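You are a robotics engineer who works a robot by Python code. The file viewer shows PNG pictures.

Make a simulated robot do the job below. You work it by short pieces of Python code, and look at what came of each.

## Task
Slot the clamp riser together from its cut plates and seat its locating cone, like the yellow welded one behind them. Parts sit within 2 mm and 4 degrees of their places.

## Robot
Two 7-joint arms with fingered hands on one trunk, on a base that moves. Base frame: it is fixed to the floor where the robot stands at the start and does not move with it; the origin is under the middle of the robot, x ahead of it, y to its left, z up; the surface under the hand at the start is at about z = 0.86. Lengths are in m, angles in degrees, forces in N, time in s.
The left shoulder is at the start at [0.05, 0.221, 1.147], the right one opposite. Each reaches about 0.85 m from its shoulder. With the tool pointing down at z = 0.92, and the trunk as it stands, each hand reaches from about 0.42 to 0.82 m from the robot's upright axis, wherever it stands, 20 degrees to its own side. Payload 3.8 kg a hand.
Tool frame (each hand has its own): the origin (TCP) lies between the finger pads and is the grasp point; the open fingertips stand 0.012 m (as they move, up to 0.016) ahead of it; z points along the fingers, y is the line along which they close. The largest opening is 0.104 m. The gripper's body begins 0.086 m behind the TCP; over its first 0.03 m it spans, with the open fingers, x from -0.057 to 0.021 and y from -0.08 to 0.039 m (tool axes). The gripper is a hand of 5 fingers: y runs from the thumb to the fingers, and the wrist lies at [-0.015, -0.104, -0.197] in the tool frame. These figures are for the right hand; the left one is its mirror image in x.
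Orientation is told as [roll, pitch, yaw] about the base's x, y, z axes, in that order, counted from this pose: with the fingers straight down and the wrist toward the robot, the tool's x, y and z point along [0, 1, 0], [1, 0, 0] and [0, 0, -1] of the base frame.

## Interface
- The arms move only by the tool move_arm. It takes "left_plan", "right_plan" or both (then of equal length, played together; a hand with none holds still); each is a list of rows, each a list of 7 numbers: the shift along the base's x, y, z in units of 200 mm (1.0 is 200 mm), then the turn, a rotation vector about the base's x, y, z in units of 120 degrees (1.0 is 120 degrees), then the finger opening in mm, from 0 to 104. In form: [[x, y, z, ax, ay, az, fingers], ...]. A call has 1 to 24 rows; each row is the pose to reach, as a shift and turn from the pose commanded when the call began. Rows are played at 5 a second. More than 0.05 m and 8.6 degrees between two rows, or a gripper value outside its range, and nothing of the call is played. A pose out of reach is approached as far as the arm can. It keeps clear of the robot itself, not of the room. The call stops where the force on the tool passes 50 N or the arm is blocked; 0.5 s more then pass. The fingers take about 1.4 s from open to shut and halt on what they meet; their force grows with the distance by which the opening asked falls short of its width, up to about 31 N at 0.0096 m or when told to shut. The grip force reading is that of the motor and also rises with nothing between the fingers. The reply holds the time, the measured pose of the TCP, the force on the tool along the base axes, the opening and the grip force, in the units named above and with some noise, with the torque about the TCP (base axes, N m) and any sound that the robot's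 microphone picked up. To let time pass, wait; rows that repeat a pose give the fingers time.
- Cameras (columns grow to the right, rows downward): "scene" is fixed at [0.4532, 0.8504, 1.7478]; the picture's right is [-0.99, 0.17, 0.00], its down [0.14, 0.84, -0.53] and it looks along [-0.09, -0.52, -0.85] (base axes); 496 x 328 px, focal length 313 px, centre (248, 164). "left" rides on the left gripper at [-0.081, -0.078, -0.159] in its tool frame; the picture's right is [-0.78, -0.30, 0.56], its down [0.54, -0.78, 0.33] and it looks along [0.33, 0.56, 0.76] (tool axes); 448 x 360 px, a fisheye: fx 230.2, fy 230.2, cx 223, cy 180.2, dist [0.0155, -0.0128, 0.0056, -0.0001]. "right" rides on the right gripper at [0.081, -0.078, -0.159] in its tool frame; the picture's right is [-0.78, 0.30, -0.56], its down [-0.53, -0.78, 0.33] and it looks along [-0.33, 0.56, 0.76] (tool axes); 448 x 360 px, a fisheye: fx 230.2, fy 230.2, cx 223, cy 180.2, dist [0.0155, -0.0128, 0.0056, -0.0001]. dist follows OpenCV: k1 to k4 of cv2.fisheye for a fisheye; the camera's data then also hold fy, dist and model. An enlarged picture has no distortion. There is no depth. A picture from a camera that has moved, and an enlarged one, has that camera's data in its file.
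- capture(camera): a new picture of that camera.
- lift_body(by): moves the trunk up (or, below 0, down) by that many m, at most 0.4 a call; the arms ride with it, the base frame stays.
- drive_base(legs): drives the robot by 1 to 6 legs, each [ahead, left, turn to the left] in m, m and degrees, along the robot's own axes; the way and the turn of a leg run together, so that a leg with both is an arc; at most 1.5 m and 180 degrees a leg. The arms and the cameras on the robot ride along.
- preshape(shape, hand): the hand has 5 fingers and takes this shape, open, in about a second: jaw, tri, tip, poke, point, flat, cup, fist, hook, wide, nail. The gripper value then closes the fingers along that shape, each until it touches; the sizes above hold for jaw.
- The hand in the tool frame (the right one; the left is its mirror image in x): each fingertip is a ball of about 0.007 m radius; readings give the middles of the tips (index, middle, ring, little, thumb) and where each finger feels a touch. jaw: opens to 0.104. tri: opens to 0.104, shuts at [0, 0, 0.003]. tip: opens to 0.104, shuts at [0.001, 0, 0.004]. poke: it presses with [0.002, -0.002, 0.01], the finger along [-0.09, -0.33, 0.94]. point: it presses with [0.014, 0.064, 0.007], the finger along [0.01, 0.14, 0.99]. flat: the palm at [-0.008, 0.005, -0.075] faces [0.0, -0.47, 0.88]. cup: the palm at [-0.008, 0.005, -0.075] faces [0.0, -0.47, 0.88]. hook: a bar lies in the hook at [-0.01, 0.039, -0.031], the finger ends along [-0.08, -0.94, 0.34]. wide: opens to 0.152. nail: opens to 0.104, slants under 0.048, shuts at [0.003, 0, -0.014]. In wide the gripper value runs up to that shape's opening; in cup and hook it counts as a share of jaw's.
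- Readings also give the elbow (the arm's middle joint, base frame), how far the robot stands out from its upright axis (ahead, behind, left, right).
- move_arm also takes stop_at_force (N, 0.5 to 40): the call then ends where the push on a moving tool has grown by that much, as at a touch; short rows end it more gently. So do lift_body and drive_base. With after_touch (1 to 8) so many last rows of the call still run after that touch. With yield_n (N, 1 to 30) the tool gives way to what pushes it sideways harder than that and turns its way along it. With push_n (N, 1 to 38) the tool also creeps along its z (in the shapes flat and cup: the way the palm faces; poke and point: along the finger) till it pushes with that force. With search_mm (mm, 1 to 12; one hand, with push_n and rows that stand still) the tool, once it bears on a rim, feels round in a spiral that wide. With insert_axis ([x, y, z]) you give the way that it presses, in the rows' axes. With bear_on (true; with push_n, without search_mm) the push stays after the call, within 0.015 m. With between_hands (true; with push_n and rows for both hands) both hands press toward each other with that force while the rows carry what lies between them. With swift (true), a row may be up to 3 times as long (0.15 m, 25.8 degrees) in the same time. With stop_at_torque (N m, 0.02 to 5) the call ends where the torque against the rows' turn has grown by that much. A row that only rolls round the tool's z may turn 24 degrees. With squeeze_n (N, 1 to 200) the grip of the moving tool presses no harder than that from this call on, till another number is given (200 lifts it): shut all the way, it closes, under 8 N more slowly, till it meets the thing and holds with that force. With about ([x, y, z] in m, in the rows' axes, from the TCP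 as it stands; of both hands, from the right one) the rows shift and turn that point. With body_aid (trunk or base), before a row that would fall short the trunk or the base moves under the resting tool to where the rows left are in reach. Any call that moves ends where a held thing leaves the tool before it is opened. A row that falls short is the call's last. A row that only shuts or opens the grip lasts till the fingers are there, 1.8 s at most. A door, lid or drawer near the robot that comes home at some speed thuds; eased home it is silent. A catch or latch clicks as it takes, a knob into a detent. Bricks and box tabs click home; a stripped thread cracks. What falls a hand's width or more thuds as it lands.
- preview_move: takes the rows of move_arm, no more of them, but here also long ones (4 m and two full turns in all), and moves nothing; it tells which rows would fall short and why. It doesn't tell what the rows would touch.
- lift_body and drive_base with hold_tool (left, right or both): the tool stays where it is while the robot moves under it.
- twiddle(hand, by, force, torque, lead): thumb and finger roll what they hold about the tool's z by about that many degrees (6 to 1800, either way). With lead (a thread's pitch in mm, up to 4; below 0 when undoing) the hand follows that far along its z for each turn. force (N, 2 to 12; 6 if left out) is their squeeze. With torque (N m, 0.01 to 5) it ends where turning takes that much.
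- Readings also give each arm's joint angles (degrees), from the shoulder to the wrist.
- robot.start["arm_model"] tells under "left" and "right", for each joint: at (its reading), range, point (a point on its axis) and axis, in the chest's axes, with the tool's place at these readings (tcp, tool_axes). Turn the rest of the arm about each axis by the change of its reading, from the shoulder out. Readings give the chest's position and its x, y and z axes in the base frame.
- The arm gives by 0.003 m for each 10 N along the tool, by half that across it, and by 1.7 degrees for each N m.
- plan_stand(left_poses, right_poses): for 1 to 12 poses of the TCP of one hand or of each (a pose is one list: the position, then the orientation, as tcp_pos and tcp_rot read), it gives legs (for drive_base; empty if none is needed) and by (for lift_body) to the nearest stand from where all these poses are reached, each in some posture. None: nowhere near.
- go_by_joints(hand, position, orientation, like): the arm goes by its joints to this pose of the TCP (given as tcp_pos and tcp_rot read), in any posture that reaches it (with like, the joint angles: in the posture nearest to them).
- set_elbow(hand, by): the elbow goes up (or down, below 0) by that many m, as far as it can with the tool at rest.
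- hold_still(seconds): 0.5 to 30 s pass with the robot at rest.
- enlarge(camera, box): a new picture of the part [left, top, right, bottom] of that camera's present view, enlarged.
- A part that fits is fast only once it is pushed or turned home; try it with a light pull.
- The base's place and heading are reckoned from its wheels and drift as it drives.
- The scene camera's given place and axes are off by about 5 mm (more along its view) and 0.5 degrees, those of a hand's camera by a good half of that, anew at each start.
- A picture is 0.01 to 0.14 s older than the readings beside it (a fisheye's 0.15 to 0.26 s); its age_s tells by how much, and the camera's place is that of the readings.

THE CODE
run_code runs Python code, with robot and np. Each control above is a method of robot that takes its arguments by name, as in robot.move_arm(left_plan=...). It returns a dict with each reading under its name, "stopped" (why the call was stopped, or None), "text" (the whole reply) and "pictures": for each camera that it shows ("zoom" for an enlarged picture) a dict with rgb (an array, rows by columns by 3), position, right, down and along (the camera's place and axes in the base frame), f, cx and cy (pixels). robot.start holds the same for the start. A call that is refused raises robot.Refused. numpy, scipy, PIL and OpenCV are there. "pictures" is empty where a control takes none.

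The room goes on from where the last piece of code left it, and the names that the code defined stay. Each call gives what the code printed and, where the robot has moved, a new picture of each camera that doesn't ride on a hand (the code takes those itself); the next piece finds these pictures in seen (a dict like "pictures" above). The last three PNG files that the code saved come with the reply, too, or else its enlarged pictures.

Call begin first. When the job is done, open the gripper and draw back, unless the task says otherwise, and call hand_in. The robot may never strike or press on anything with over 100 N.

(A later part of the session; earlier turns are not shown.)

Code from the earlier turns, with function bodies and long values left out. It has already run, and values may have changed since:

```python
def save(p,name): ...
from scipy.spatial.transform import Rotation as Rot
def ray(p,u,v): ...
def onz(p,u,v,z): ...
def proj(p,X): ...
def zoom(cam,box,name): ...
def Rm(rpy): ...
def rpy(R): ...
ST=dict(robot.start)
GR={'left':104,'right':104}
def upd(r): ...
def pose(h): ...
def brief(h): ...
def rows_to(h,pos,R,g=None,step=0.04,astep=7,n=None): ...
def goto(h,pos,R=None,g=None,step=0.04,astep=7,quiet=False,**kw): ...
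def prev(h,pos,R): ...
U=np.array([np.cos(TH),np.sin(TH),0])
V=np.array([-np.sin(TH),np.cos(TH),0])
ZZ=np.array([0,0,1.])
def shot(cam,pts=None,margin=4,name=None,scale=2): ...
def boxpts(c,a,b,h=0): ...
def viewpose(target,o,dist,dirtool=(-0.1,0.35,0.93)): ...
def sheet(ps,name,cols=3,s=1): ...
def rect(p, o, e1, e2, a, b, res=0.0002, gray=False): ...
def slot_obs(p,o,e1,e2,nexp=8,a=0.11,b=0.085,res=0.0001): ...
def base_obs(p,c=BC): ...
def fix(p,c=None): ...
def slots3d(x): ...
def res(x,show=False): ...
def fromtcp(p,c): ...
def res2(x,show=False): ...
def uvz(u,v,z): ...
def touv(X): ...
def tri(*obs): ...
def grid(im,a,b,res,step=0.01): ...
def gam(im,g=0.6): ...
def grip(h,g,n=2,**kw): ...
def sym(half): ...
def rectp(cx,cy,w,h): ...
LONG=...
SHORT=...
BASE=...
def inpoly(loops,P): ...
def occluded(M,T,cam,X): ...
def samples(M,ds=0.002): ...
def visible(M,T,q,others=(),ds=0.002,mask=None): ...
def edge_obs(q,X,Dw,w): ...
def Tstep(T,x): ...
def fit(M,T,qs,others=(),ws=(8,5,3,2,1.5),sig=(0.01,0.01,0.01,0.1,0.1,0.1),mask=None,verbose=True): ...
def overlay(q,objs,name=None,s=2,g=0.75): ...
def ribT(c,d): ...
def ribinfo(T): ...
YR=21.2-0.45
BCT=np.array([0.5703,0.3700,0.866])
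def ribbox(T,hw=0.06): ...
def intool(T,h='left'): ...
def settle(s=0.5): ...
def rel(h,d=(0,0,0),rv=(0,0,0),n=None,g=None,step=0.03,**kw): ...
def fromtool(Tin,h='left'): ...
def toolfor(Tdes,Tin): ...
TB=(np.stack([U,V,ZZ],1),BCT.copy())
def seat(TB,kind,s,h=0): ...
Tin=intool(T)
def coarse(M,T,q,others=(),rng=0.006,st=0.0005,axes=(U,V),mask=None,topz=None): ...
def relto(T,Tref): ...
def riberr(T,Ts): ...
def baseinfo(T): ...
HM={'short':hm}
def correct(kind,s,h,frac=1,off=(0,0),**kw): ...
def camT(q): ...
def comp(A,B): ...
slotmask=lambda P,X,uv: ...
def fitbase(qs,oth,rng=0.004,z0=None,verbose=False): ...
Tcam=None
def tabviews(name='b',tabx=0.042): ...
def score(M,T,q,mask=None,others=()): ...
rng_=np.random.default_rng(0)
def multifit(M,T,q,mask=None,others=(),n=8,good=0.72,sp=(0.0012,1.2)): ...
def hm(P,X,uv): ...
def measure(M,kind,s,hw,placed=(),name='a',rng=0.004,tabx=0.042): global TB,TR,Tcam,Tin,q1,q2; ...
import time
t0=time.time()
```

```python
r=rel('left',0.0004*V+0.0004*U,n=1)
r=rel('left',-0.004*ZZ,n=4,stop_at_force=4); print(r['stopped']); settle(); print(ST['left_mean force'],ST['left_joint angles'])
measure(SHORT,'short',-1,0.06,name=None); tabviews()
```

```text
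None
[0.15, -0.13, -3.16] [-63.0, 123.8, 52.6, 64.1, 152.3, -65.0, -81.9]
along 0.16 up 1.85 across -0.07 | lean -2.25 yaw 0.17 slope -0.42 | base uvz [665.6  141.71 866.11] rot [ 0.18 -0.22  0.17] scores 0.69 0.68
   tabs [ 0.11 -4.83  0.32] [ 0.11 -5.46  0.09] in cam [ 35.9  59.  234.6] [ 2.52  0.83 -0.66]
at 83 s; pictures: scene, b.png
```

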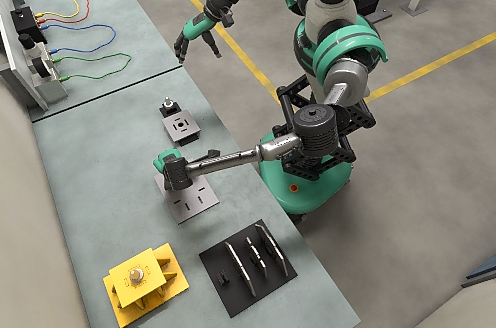

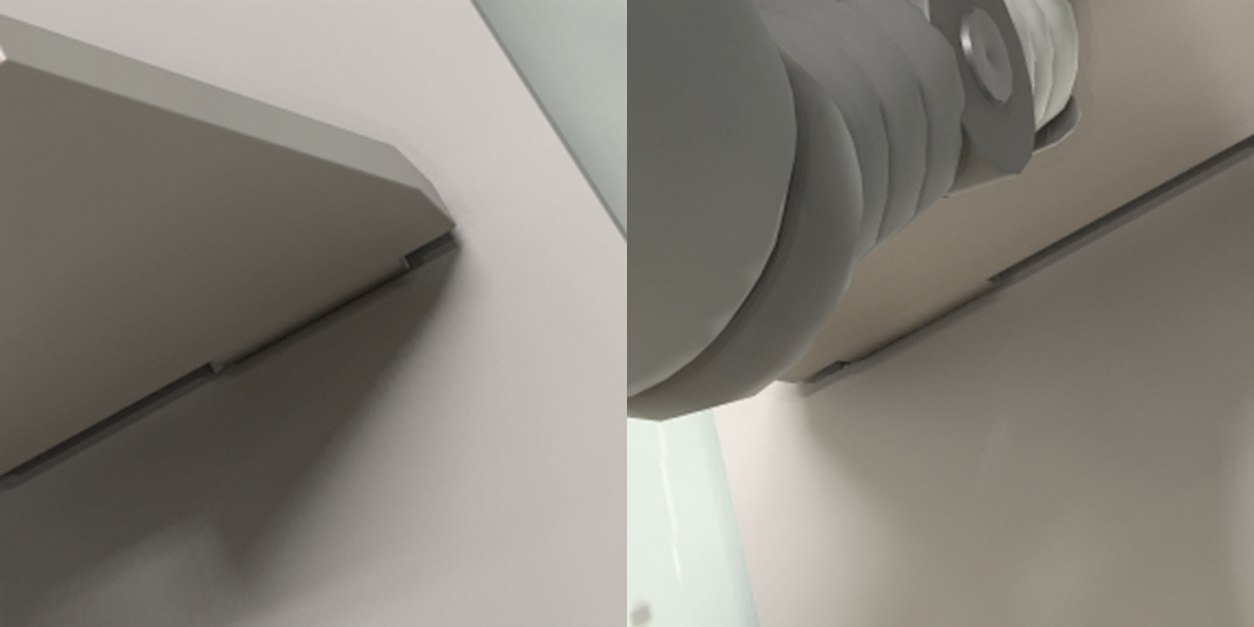

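```python
r=rel('left',-0.0022*V-0.005*ZZ,n=5,stop_at_force=7); print(r['stopped']); settle(); print(ST['left_mean force'],ST['left_joint angles'])
measure(SHORT,'short',-1,0.06); tabviews()
```

```text
None
[0.4, 0.34, 2.62] [-63.4, 124.2, 52.7, 63.9, 152.4, -64.6, -82.0]
along 0.90 up -0.76 across 1.00 | lean -0.61 yaw 0.13 slope -0.04 | base uvz [665.3  141.43 865.31] rot [ 0.13 -0.13  0.22] scores 0.66 0.73
   tabs [ 0.89 -7.73  1.17] [ 0.89 -7.79  0.97] in cam [ 36.   60.4 233.9] [ 4.12  1.02 -0.68]
at 85 s; pictures: scene, a.png, b.png
```

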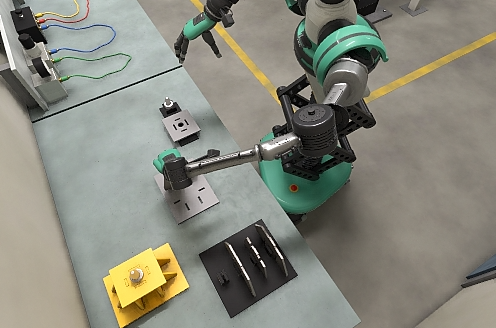

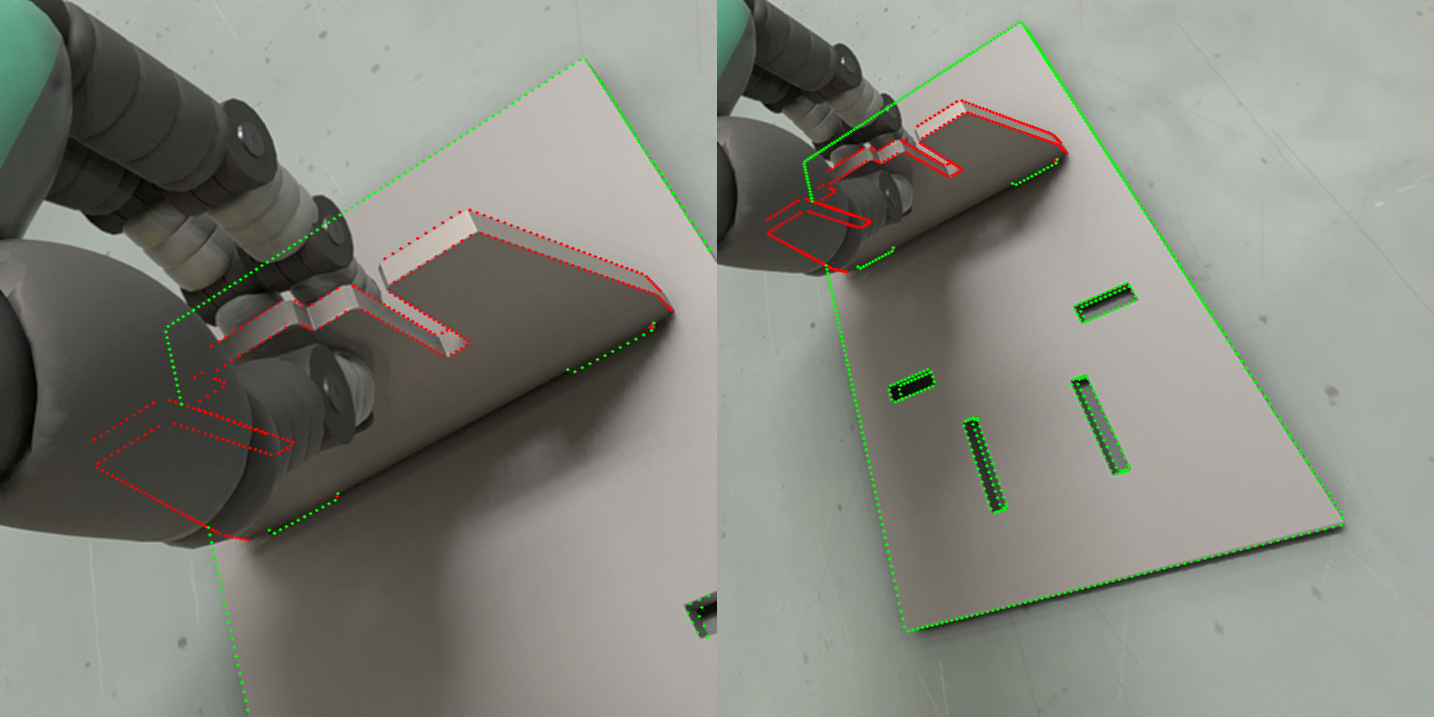

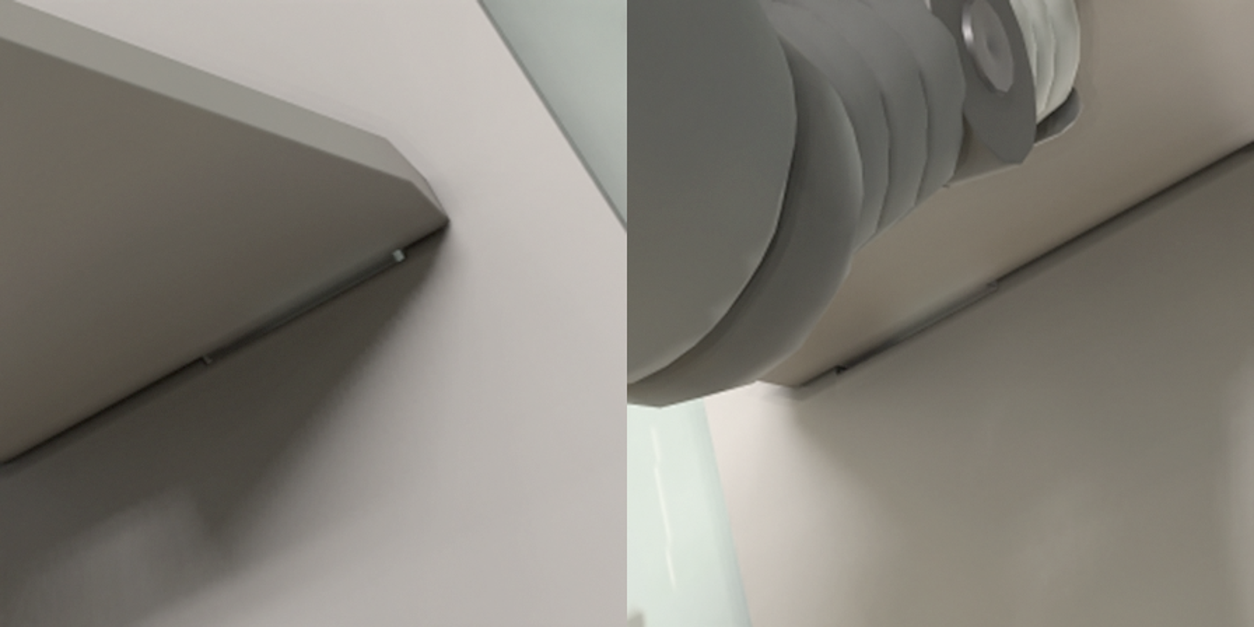

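```python
rel('left',0.0007*ZZ,n=1)
GR['left']=26; upd(robot.move_arm(left_plan=[[0,0,0,0,0,0,g] for g in (4,8,14,26)])); brief('left')
rel('left',0.05*ZZ,n=5,stop_at_force=4); settle(); brief('left')
def check(placed,name='a',cam='left',rng=0.004,hh=0.076):
    global TB
    q=fix(shot(cam,boxpts(TB[1],0.07,0.095,hh),margin=1))
    pl=[(m,seat(TB,k,ss)) for m,k,ss in placed]
    TB=fitbase([q],pl,rng); print(baseinfo(TB),'score %.2f'%score(BASE,TB,q,lambda P,X,uv:P[:,2]>-1e-6,pl)); objs=[]
    for i,(m,k,ss) in enumerate(placed):
        Ts=seat(TB,k,ss); oth=[(m2,seat(TB,k2,s2)) for j,(m2,k2,s2) in enumerate(placed) if j!=i]+[(BASE,TB)]
        q1=fix(shot(cam,ribbox(Ts,0.06 if k=='short' else 0.084),margin=1))
        T=fit(m,Ts,[q1],oth,ws=(5,3,2,1.5),verbose=False,mask=lambda P,X,uv:P[:,1]>0.0005); print(k,ss,riberr(T,Ts)[2],'score %.2f'%score(m,T,q1,lambda P,X,uv:P[:,1]>0.0005,oth)); objs.append((m,T))
    overlay(q,objs+[(BASE,TB)],name); return objs
rel('left',0.04*U+0.02*ZZ); settle()
check([(SHORT,'short',-1)]);
```

```text
left t 88.1 pos [0.5775, 0.3466, 0.9251] rot [-1.0, -4.6, -69.1] F [-0.3, -0.1, 0.1] T [-0.02, -0.01, 0.0] gap 0.0246 gf 0.0 stopped None
left t 91.0 pos [0.5777, 0.3453, 0.9749] rot [-1.0, -4.6, -69.1] F [-0.3, -0.2, 0.2] T [0.0, 0.02, 0.03] gap 0.0246 gf 0.1 stopped None
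base uvz [664.5  140.95 866.18] rot [ 0.19 -0.05  0.28] score 0.90
short -1 along 0.32 up 0.69 across 0.63 | lean -0.20 yaw -0.02 slope -0.05 score 0.76
at 92 s; pictures: scene, a.png
```

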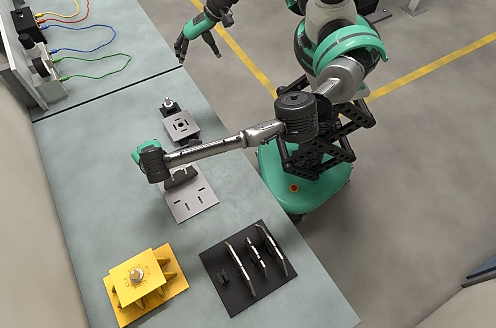

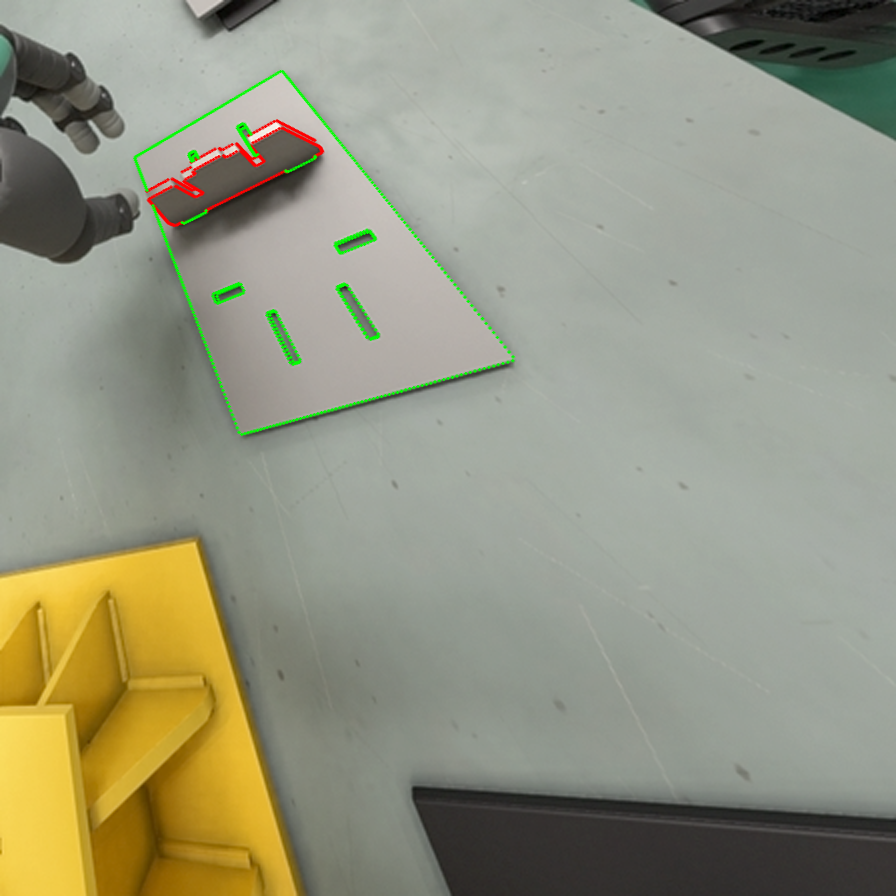

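```python
for o in ([0,0,-69],[-1,-4.6,-73]):
    print(prev('left',BCT+0.032*V+[0,0,0.058],o).split('\n')[0])
goto('left',uvz(0.66,0.20,1.04),[0,0,-40]); goto('left',uvz(0.596,0.44,1.03),[0,0,YR])
def hmr(P,X,uv): return (P[:,0]<0.005)&~((P[:,1]<0.015)&(np.abs(P[:,0])<0.024))
def approach(M,u,hw,depth=0.061,op=26):
    global Tin,Tcam,TR
    goto('left',uvz(u,0.440,0.975),[0,0,YR],g=op); settle()
    T=ribT(uvz(u,0.440,0.8715),V); q=fix(shot('left',ribbox(T,hw)))
    T=coarse(M,T,q,rng=0.004,mask=hmr); sc,T=multifit(M,T,q,hmr,n=3,good=0.6); print(ribinfo(T),sc)
    t,R=pose('left'); d=T[1]+depth*ZZ-t
    r=rel('left',d*[1,1,0],n=1); r=rel('left',d*[0,0,1],n=5,stop_at_force=5); print(r['stopped']); settle(); brief('left')
    q=fix(shot('left',ribbox(T,hw))); T=coarse(M,T,q,rng=0.003,mask=hmr); sc,T=multifit(M,T,q,hmr,n=3,good=0.6); print(ribinfo(T),sc,intool(T)[1]); overlay(q,[(M,T)],'a')
    TR=T; Tin=intool(T); Tcam=relto(T,camT(q)); print('cam',Tcam[1]*1000)
approach(SHORT,0.596,0.06); print(ST['left_joint angles'])
```

```text
every row is in reach
every row is in reach
left t 93.9 pos [0.5442, 0.4249, 1.0392] rot [-0.1, 0.1, -39.9] F [0.5, 0.7, 0.1] T [-0.04, 0.0, 0.02] gap 0.0247 gf 0.0 stopped None
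left t 96.2 pos [0.3947, 0.6273, 1.0297] rot [0.0, 0.1, 20.7] F [0.5, -0.4, 0.3] T [-0.02, 0.0, -0.02] gap 0.0247 gf 0.1 stopped None
left t 97.1 pos [0.3968, 0.6244, 0.9727] rot [0.1, 0.2, 20.7] F [-0.4, 0.6, 0.3] T [0.03, 0.03, 0.02] gap 0.0247 gf 0.0 stopped None
uvz [594.94 441.13 870.63] yaw 89.59 slope 0.04 lean 0.03 0.868053566765749
None
left t 100.7 pos [0.3979, 0.6267, 0.9354] rot [0.5, -0.1, 20.7] F [-0.2, -0.1, 0.3] T [0.02, 0.03, 0.02] gap 0.0247 gf 0.2 stopped None
uvz [597.33 440.59 870.24] yaw 89.60 slope 0.02 lean 0.00 0.8679042888506243 [-0.0004 -0.0004  0.0652]
cam [ 38.9562  57.9595 235.1858]
[-17.4, 58.4, 50.6, 97.7, 60.6, -75.5, 2.2]
at 101 s; pictures: scene, a.png
```

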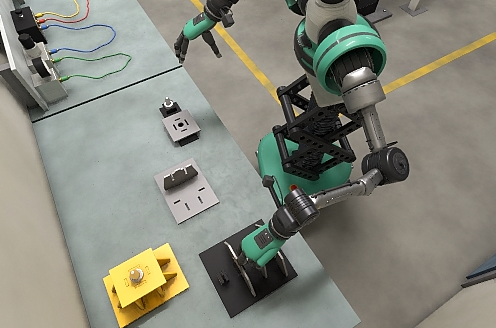

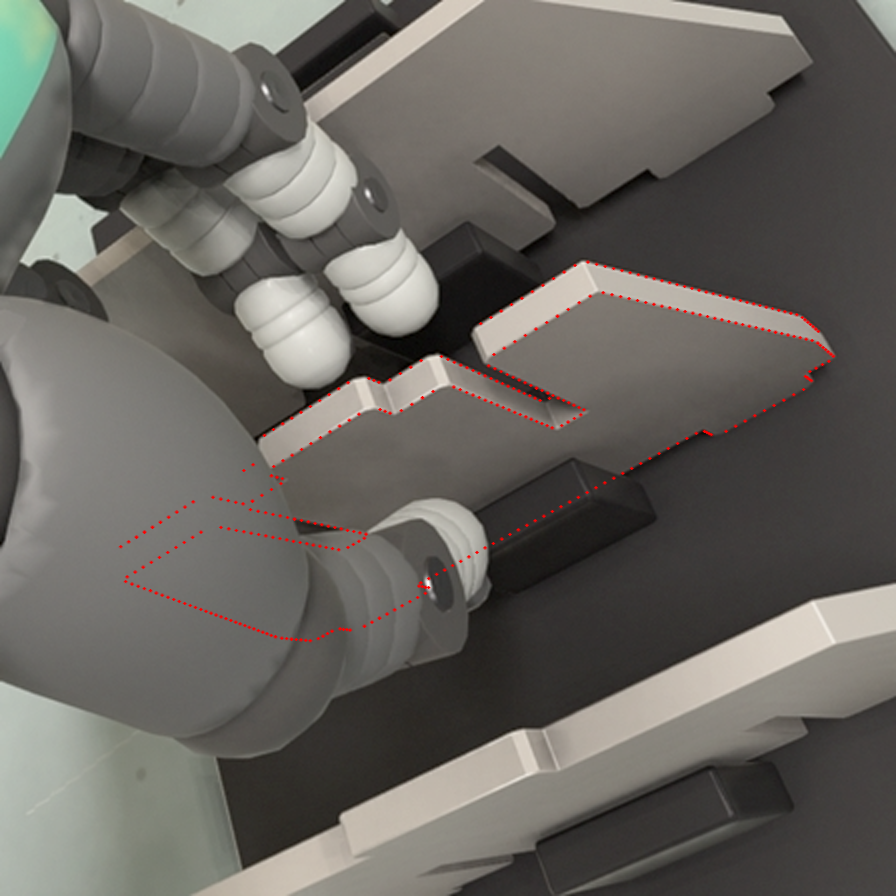

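```python
def track(M,hw,mask,name='a'):
    global Tin,Tcam,TR
    q=fix(shot('left',ribbox(fromtool(Tin),hw))); sc,TR=multifit(M,comp(camT(q),Tcam),q,mask,n=6,good=0.7)
    Tin=intool(TR); Tcam=relto(TR,camT(q)); print(ribinfo(TR),'score %.2f'%sc,'tool',(Tin[1]*1000).round(1),'cam',(Tcam[1]*1000).round(1),Rot.from_matrix(Tin[0]@np.array([[1,0,0],[0,0,-1],[0,1,0.]])).as_rotvec(degrees=True).round(2))
    if name: overlay(q,[(M,TR)],name)
rel('left',-0.0045*ZZ,n=2); settle()
q=fix(shot('left',ribbox(TR))); Tcam=relto(TR,camT(q)); Tin=intool(TR)
grip('left',12); grip('left',0,n=3); settle(); brief('left'); print(ST['left_touch']); track(SHORT,0.06,hmr,None)
rel('left',[0,0,0.03],n=6,stop_at_force=12); brief('left')
if not ST['stopped']:
    rel('left',[0,0,0.075],n=5); settle(1); brief('left'); print(ST['left_mean force'])
track(SHORT,0.06,hm)
```

```text
left t 105.7 pos [0.3972, 0.6278, 0.9283] rot [0.5, -0.1, 20.8] F [0.0, -0.4, -0.3] T [0.01, 0.0, 0.06] gap 0.0 gf 30.7 stopped None
[[-0.0093, 0.0017, 0.0038], [0.0094, 0.0021, 0.0031], None, None, [0.0001, -0.0028, 0.0028]]
uvz [594.01 440.89 871.47] yaw 89.69 slope 0.08 lean -2.99 score 0.80 tool [-1.3 -3.4 56.8] cam [ 36.1  56.1 229.9] [ 3.09 -0.42 -0.07]
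left t 107.3 pos [0.3988, 0.6286, 0.9597] rot [0.5, -0.1, 20.8] F [-0.4, 0.6, -2.9] T [-0.01, -0.03, 0.01] gap 0.0 gf 30.8 stopped None
left t 109.7 pos [0.3972, 0.628, 1.0316] rot [0.5, 0.0, 20.7] F [1.3, 0.3, -2.8] T [-0.01, 0.01, -0.01] gap 0.0 gf 30.5 stopped None
[0.01, -0.03, -2.82]
uvz [594.52 440.55 975.31] yaw 88.67 slope 0.09 lean -3.34 score 0.80 tool [-1.8 -2.9 56.3] cam [ 36.2  56.5 229.8] [ 3.34 -0.38  0.84]
at 110 s; pictures: scene, a.png
```

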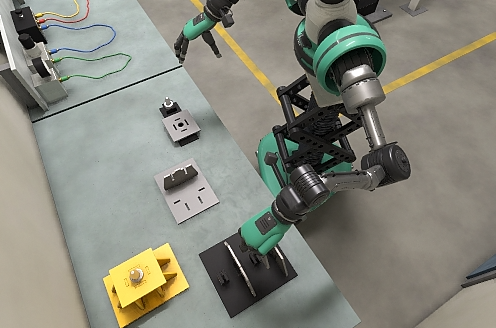

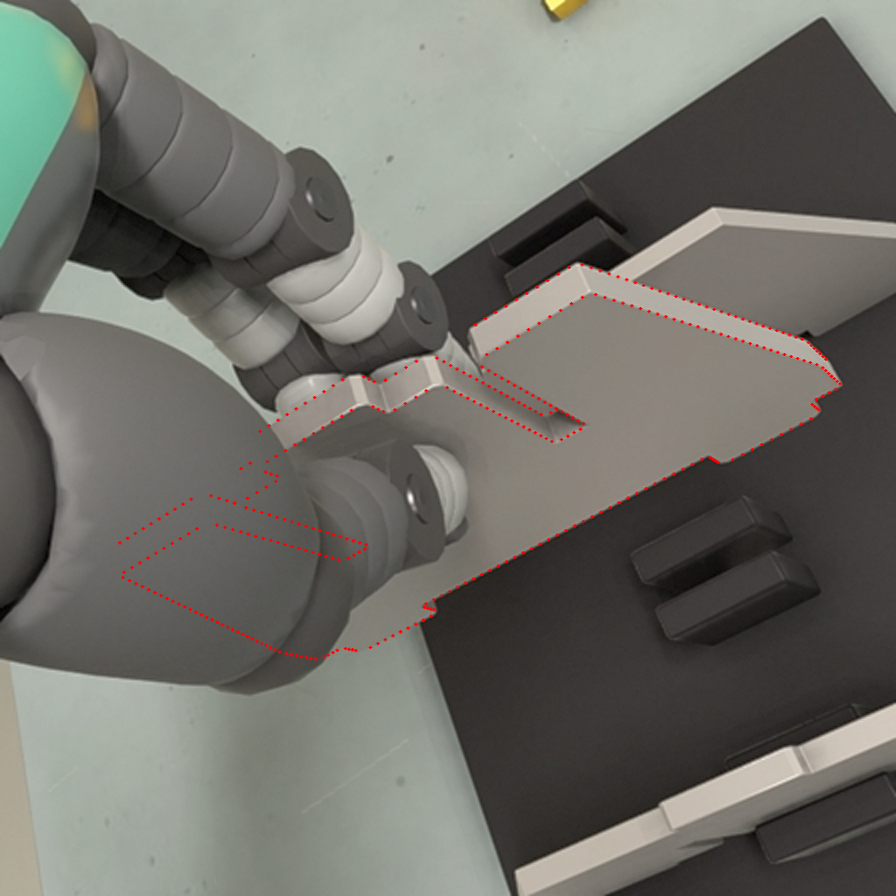

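```python
goto('left',uvz(0.64,0.28,1.04),[0,0,0],step=0.02,astep=5)
P,R=toolfor(seat(TB,'short',1,0.11),Tin); print(P,rpy(R),prev('left',P,R).split('\n')[0])
goto('left',P,R,step=0.02,astep=5); settle()
P,R=toolfor(seat(TB,'short',1,0.03),Tin); print(prev('left',P,R).split('\n')[0]); goto('left',P,R,step=0.015,stop_at_force=5); settle(1); brief('left'); print(ST['left_joint angles'])
PL=[(SHORT,'short',-1)]
measure(SHORT,'short',1,0.06,PL,rng=0.005);
```

```text
left t 112.8 pos [0.4947, 0.4919, 1.0412] rot [-0.1, -0.2, 0.1] F [0.0, -0.1, -3.6] T [-0.04, 0.03, -0.02] gap 0.0 gf 31.1 stopped None
[0.5596 0.3981 1.0326] [  0.4152  -3.1496 -67.6935] every row is in reach
left t 116.2 pos [0.5606, 0.3974, 1.035] rot [0.3, -3.2, -67.7] F [-0.1, 0.1, -3.4] T [0.01, 0.0, -0.01] gap 0.0 gf 30.8 stopped None
every row is in reach
left t 120.3 pos [0.5607, 0.4014, 0.9536] rot [0.6, -3.4, -67.9] F [0.6, -0.3, -3.5] T [0.01, 0.03, -0.01] gap 0.0 gf 31.0 stopped None
left t 121.3 pos [0.5607, 0.4012, 0.954] rot [0.6, -3.4, -67.9] F [-0.8, -0.5, -2.4] T [0.02, -0.04, -0.02] gap 0.0 gf 31.3 stopped None
[-54.8, 119.9, 46.3, 63.4, 151.9, -69.1, -83.9]
along 2.82 up 29.94 across -1.47 | lean 0.35 yaw -1.86 slope -0.43 | base uvz [665.72 142.38 865.35] rot [ 0.1  -0.23  0.24] scores 0.81 0.70
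   tabs [ 2.79 23.25 -2.88] [ 2.75 22.62 -0.15] in cam [ 36.6  57.1 229.7] [ 3.84 -0.87  2.53]
at 121 s; pictures: scene, a.png
```

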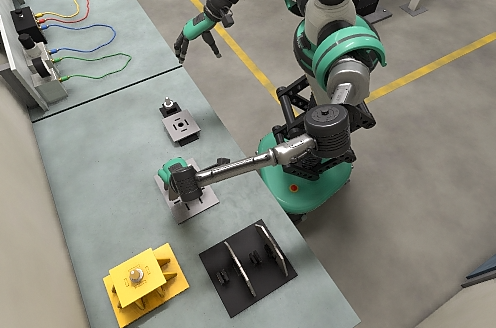

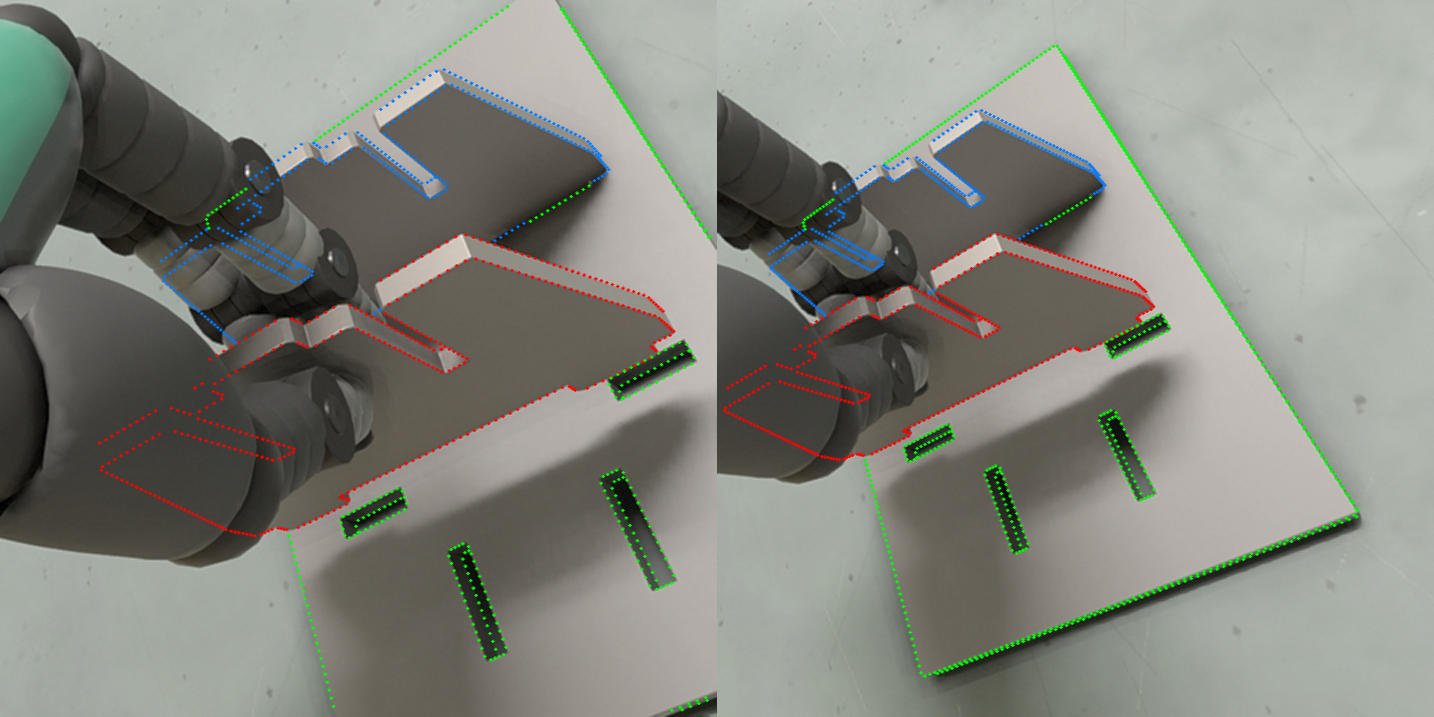

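```python
correct('short',1,0.013,stop_at_force=4); measure(SHORT,'short',1,0.06,PL,name=None)
correct('short',1,0.009,stop_at_force=4); measure(SHORT,'short',1,0.06,PL); tabviews()
```

```text
moved [ -3.17  -1.12 -16.95] [-0.17 -0.53  1.86] stopped None F [-0.32, 0.1, -3.33]
along -1.28 up 11.87 across 0.13 | lean 0.22 yaw 0.13 slope -0.18 | base uvz [664.95 142.12 866.45] rot [-0.   -0.23  0.23] scores 0.81 0.64
   tabs [-1.3  5.   0.2] [-1.31  4.74  0.  ] in cam [ 36.7  57.2 229.9] [ 3.8  -0.72  2.47]
  moved [ 1.12  0.35 -2.86] [-0.14 -0.25 -0.13] stopped None F [-0.14, 0.17, -3.11]
along 0.62 up 9.10 across 0.17 | lean -0.09 yaw 0.11 slope 0.20 | base uvz [664.91 142.64 865.44] rot [ 0.13 -0.17  0.22] scores 0.76 0.67
   tabs [0.65 1.95 0.26] [0.65 2.25 0.1 ] in cam [ 36.7  57.1 229.9] [ 3.81 -0.81  2.42]
at 124 s; pictures: scene, a.png, b.png
```

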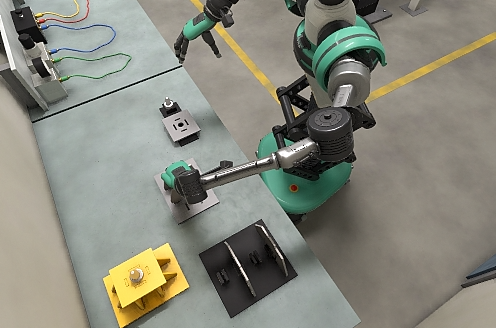

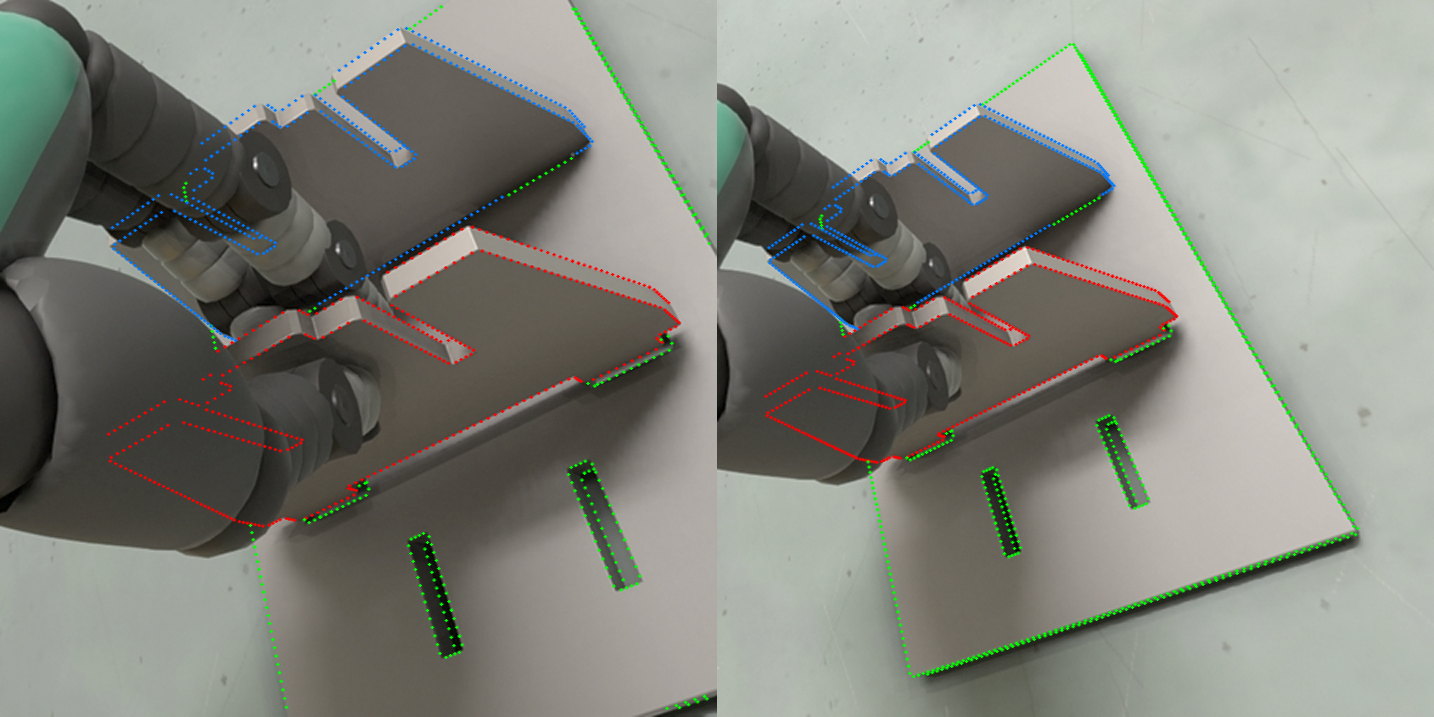

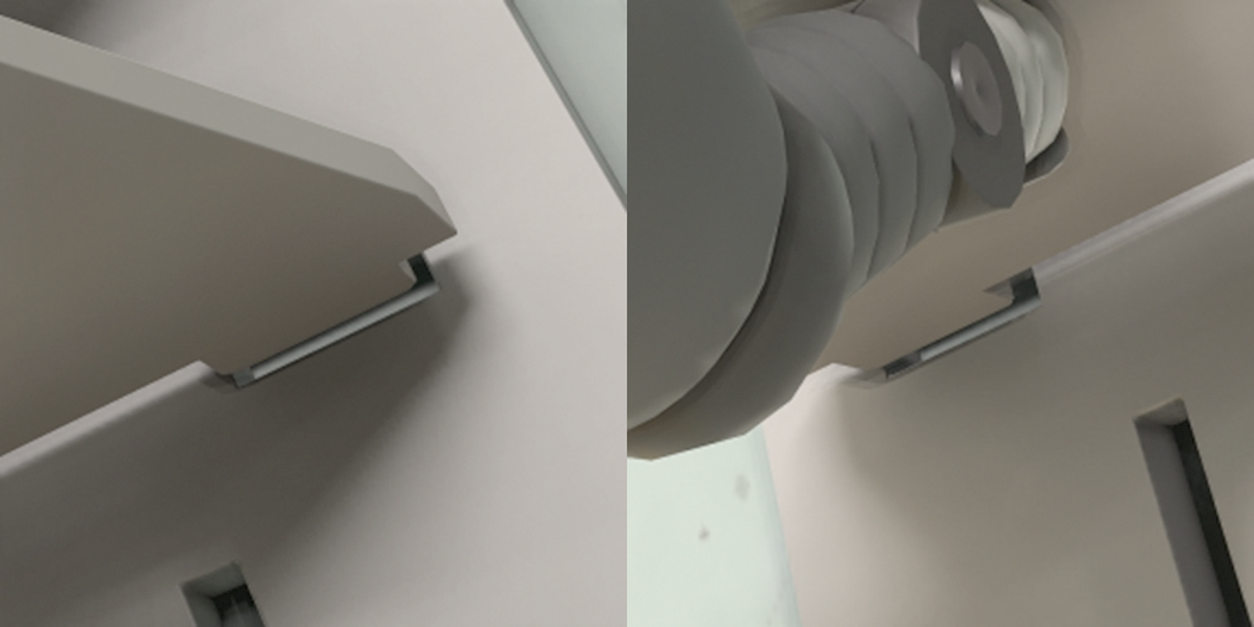

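```python
r=rel('left',-0.006*ZZ-0.0003*U+0.0001*V,n=5,stop_at_force=4); print(r['stopped']); settle(); print(ST['left_mean force'])
measure(SHORT,'short',1,0.06,PL,name=None); tabviews()
```

```text
None
[-0.28, 0.04, -3.12]
along 0.29 up 2.25 across 0.64 | lean -0.19 yaw 0.04 slope 0.30 | base uvz [665.44 141.38 866.86] rot [ 0.13 -0.17  0.31] scores 0.78 0.65
   tabs [ 0.33 -4.97  0.7 ] [ 0.33 -4.53  0.64] in cam [ 36.4  57.3 229.8] [ 3.71 -0.71  2.4 ]
at 126 s; pictures: scene, b.png
```

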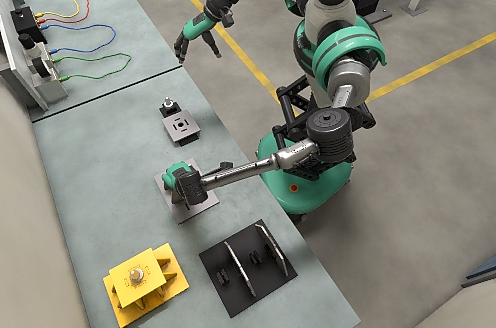

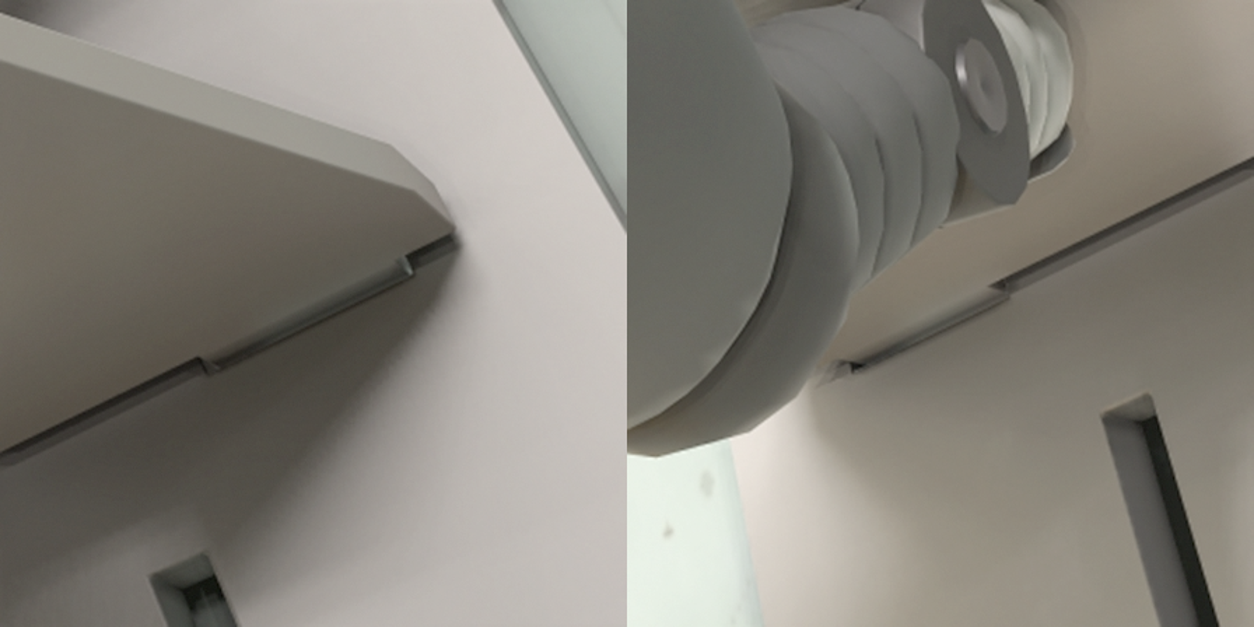

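```python
r=rel('left',-0.0045*ZZ,n=5,stop_at_force=7); print(r['stopped']); settle(); print(ST['left_mean force'])
measure(SHORT,'short',1,0.06,PL,name=None); tabviews()
if ST['left_mean force'][2]>0:
    rel('left',0.0007*ZZ,n=1)
    GR['left']=22; upd(robot.move_arm(left_plan=[[0,0,0,0,0,0,g] for g in (4,8,14,22)])); brief('left')
    rel('left',0.055*ZZ,n=5,stop_at_force=4); rel('left',0.04*U+0.02*ZZ); settle(); brief('left')
    PL=[(SHORT,'short',-1),(SHORT,'short',1)]
    check(PL);
```

```text
None
[1.6, 0.41, -0.15]
along -0.08 up -0.28 across 0.28 | lean -0.23 yaw 0.10 slope -0.10 | base uvz [664.52 141.72 866.09] rot [ 0.15 -0.15  0.24] scores 0.71 0.63
   tabs [-0.09 -7.21  0.38] [-0.09 -7.36  0.24] in cam [ 36.5  57.1 229.7] [ 3.8  -1.13  2.3 ]
at 128 s; pictures: scene, b.png
```

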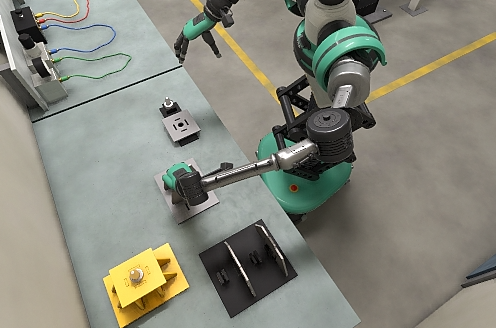

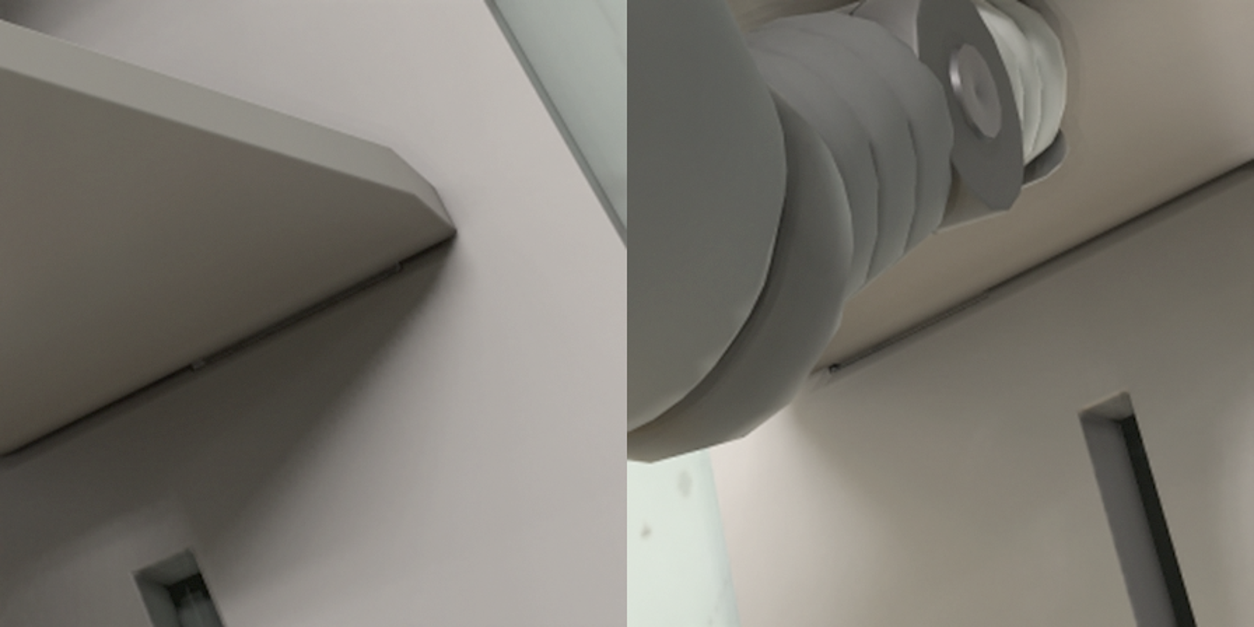

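```python
GR['left']=22; upd(robot.move_arm(left_plan=[[0,0,0,0,0,0,g] for g in (4,8,14,22)])); brief('left')
rel('left',0.055*ZZ,n=5,stop_at_force=4); rel('left',0.04*U+0.02*ZZ); settle(); brief('left')
PL=[(SHORT,'short',-1),(SHORT,'short',1)]
check(PL);
```

```text
left t 130.1 pos [0.5574, 0.3973, 0.9226] rot [1.2, -3.8, -66.0] F [0.0, 1.1, -0.6] T [-0.04, 0.02, 0.01] gap 0.0214 gf 0.1 stopped None
left t 134.8 pos [0.5945, 0.4117, 0.9976] rot [1.2, -3.8, -66.1] F [0.3, 0.1, 0.2] T [0.01, 0.02, 0.0] gap 0.0218 gf 0.1 stopped None
base uvz [665.63 141.9  866.41] rot [ 0.14 -0.04  0.26] score 0.84
short -1 along 0.25 up 0.23 across 0.53 | lean -0.08 yaw -0.01 slope -0.04 score 0.80
short 1 along -0.46 up -0.07 across 0.21 | lean -0.11 yaw 0.05 slope -0.06 score 0.76
at 135 s; pictures: scene, a.png
```

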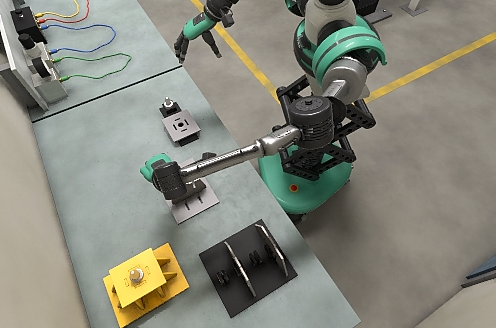

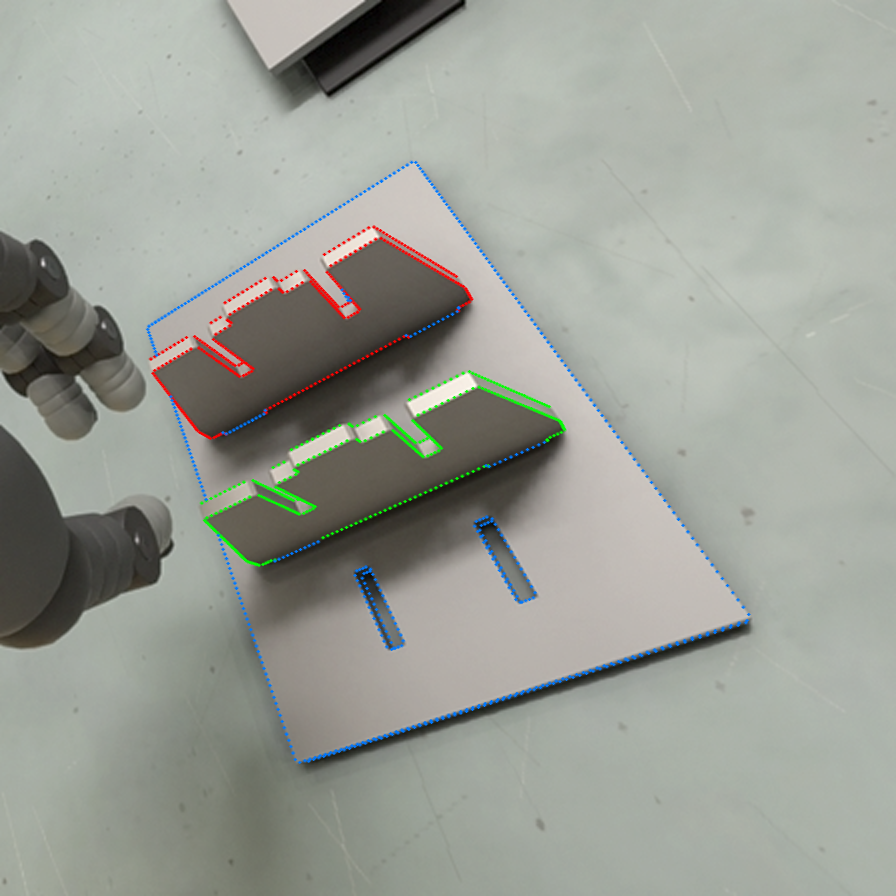

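```python
goto('left',uvz(0.66,0.22,1.04),[0,0,-40]); goto('left',uvz(0.645,0.44,1.03),[0,0,YR])
approach(LONG,0.645,0.084,depth=0.059,op=24); print(ST['left_joint angles'])
```

```text
left t 136.0 pos [0.5366, 0.4456, 1.0381] rot [-0.1, 0.0, -39.9] F [0.2, -0.9, -0.1] T [-0.01, -0.04, -0.01] gap 0.0219 gf 0.0 stopped None
left t 138.3 pos [0.4408, 0.6413, 1.0313] rot [-0.3, -0.2, 20.5] F [-0.2, -0.3, -0.1] T [0.02, -0.01, 0.01] gap 0.0219 gf 0.1 stopped None
left t 139.3 pos [0.4431, 0.6446, 0.9745] rot [0.5, 0.1, 20.5] F [-0.4, -0.2, -0.1] T [-0.02, 0.03, 0.0] gap 0.0238 gf 0.0 stopped None
uvz [643.83 439.58 872.12] yaw 89.48 slope 0.02 lean -2.99 0.9050713808408293
None
left t 143.0 pos [0.4409, 0.6422, 0.9306] rot [0.5, 0.1, 20.5] F [-0.3, 0.1, 0.5] T [-0.02, 0.0, 0.03] gap 0.0238 gf 0.2 stopped None
uvz [643.97 439.35 872.04] yaw 89.63 slope -0.01 lean -3.03 0.859972829729629 [-0.0005  0.0008  0.0586]
cam [ 34.9045  53.8513 234.7139]
[-12.3, 68.3, 39.4, 87.1, 65.3, -68.6, 3.6]
at 143 s; pictures: scene, a.png
```

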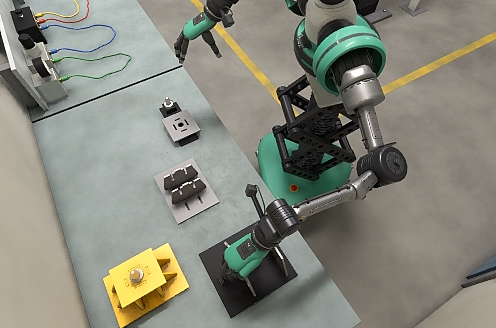

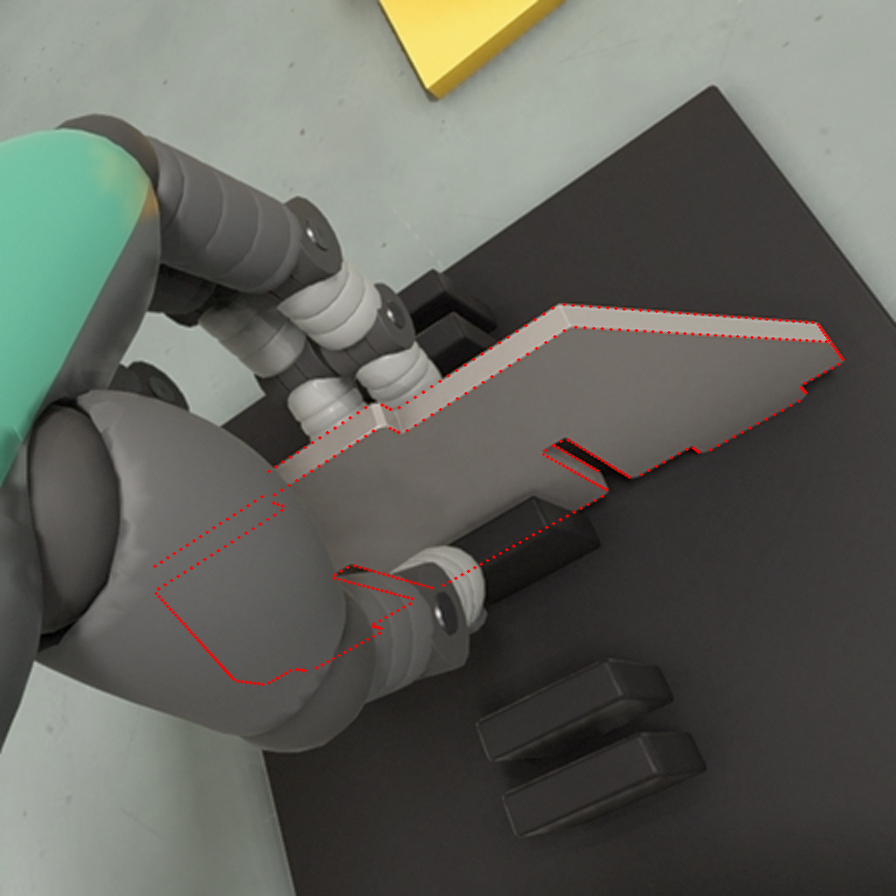

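```python
rel('left',0.0015*U+0.002*ZZ,n=1); settle()
TR=ribT(TR[1],TR[0][:,0]); q=fix(shot('left',ribbox(TR,0.084))); Tcam=relto(TR,camT(q)); Tin=intool(TR)
grip('left',12); grip('left',0,n=3); settle(); brief('left'); print(ST['left_touch']); track(LONG,0.084,hmr,None)
rel('left',[0,0,0.03],n=6,stop_at_force=12); brief('left')
if not ST['stopped']:
    rel('left',[0,0,0.08],n=5); settle(1); brief('left'); print(ST['left_mean force'])
def hml(P,X,uv): return (P[:,0]<0.005)|((P[:,1]<0.001)&(P[:,0]<0.052))
HM['long']=hml
track(LONG,0.084,hml)
```

```text
left t 148.5 pos [0.4403, 0.643, 0.9333] rot [0.4, 0.1, 20.5] F [0.5, 0.7, -0.2] T [-0.01, -0.06, -0.01] gap 0.0019 gf 30.6 stopped None
[[-0.0068, 0.0042, 0.0038], [0.0087, 0.0023, 0.0024], None, None, [0.0008, -0.001, 0.0013]]
uvz [643.59 441.05 871.76] yaw 89.60 slope 0.03 lean -0.16 score 0.87 tool [ 0.4  0.7 61.5] cam [ 36.2  55.4 235.5] [ 0.06 -0.36 -0.3 ]
left t 150.4 pos [0.4413, 0.6417, 0.9648] rot [0.4, 0.2, 20.5] F [0.2, 0.3, -3.8] T [-0.04, 0.01, -0.01] gap 0.0014 gf 31.4 stopped None
left t 152.8 pos [0.4434, 0.6427, 1.0427] rot [0.4, 0.2, 20.5] F [0.2, 0.2, -3.9] T [-0.01, -0.01, 0.01] gap 0.0013 gf 31.3 stopped None
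[0.18, 0.02, -3.61]
uvz [643.37 440.76 981.24] yaw 89.95 slope 0.76 lean -2.52 score 0.84 tool [ 1.4 -2.2 61.5] cam [ 36.4  57.9 234.4] [ 2.33  0.35 -0.66]
at 153 s; pictures: scene, a.png
```

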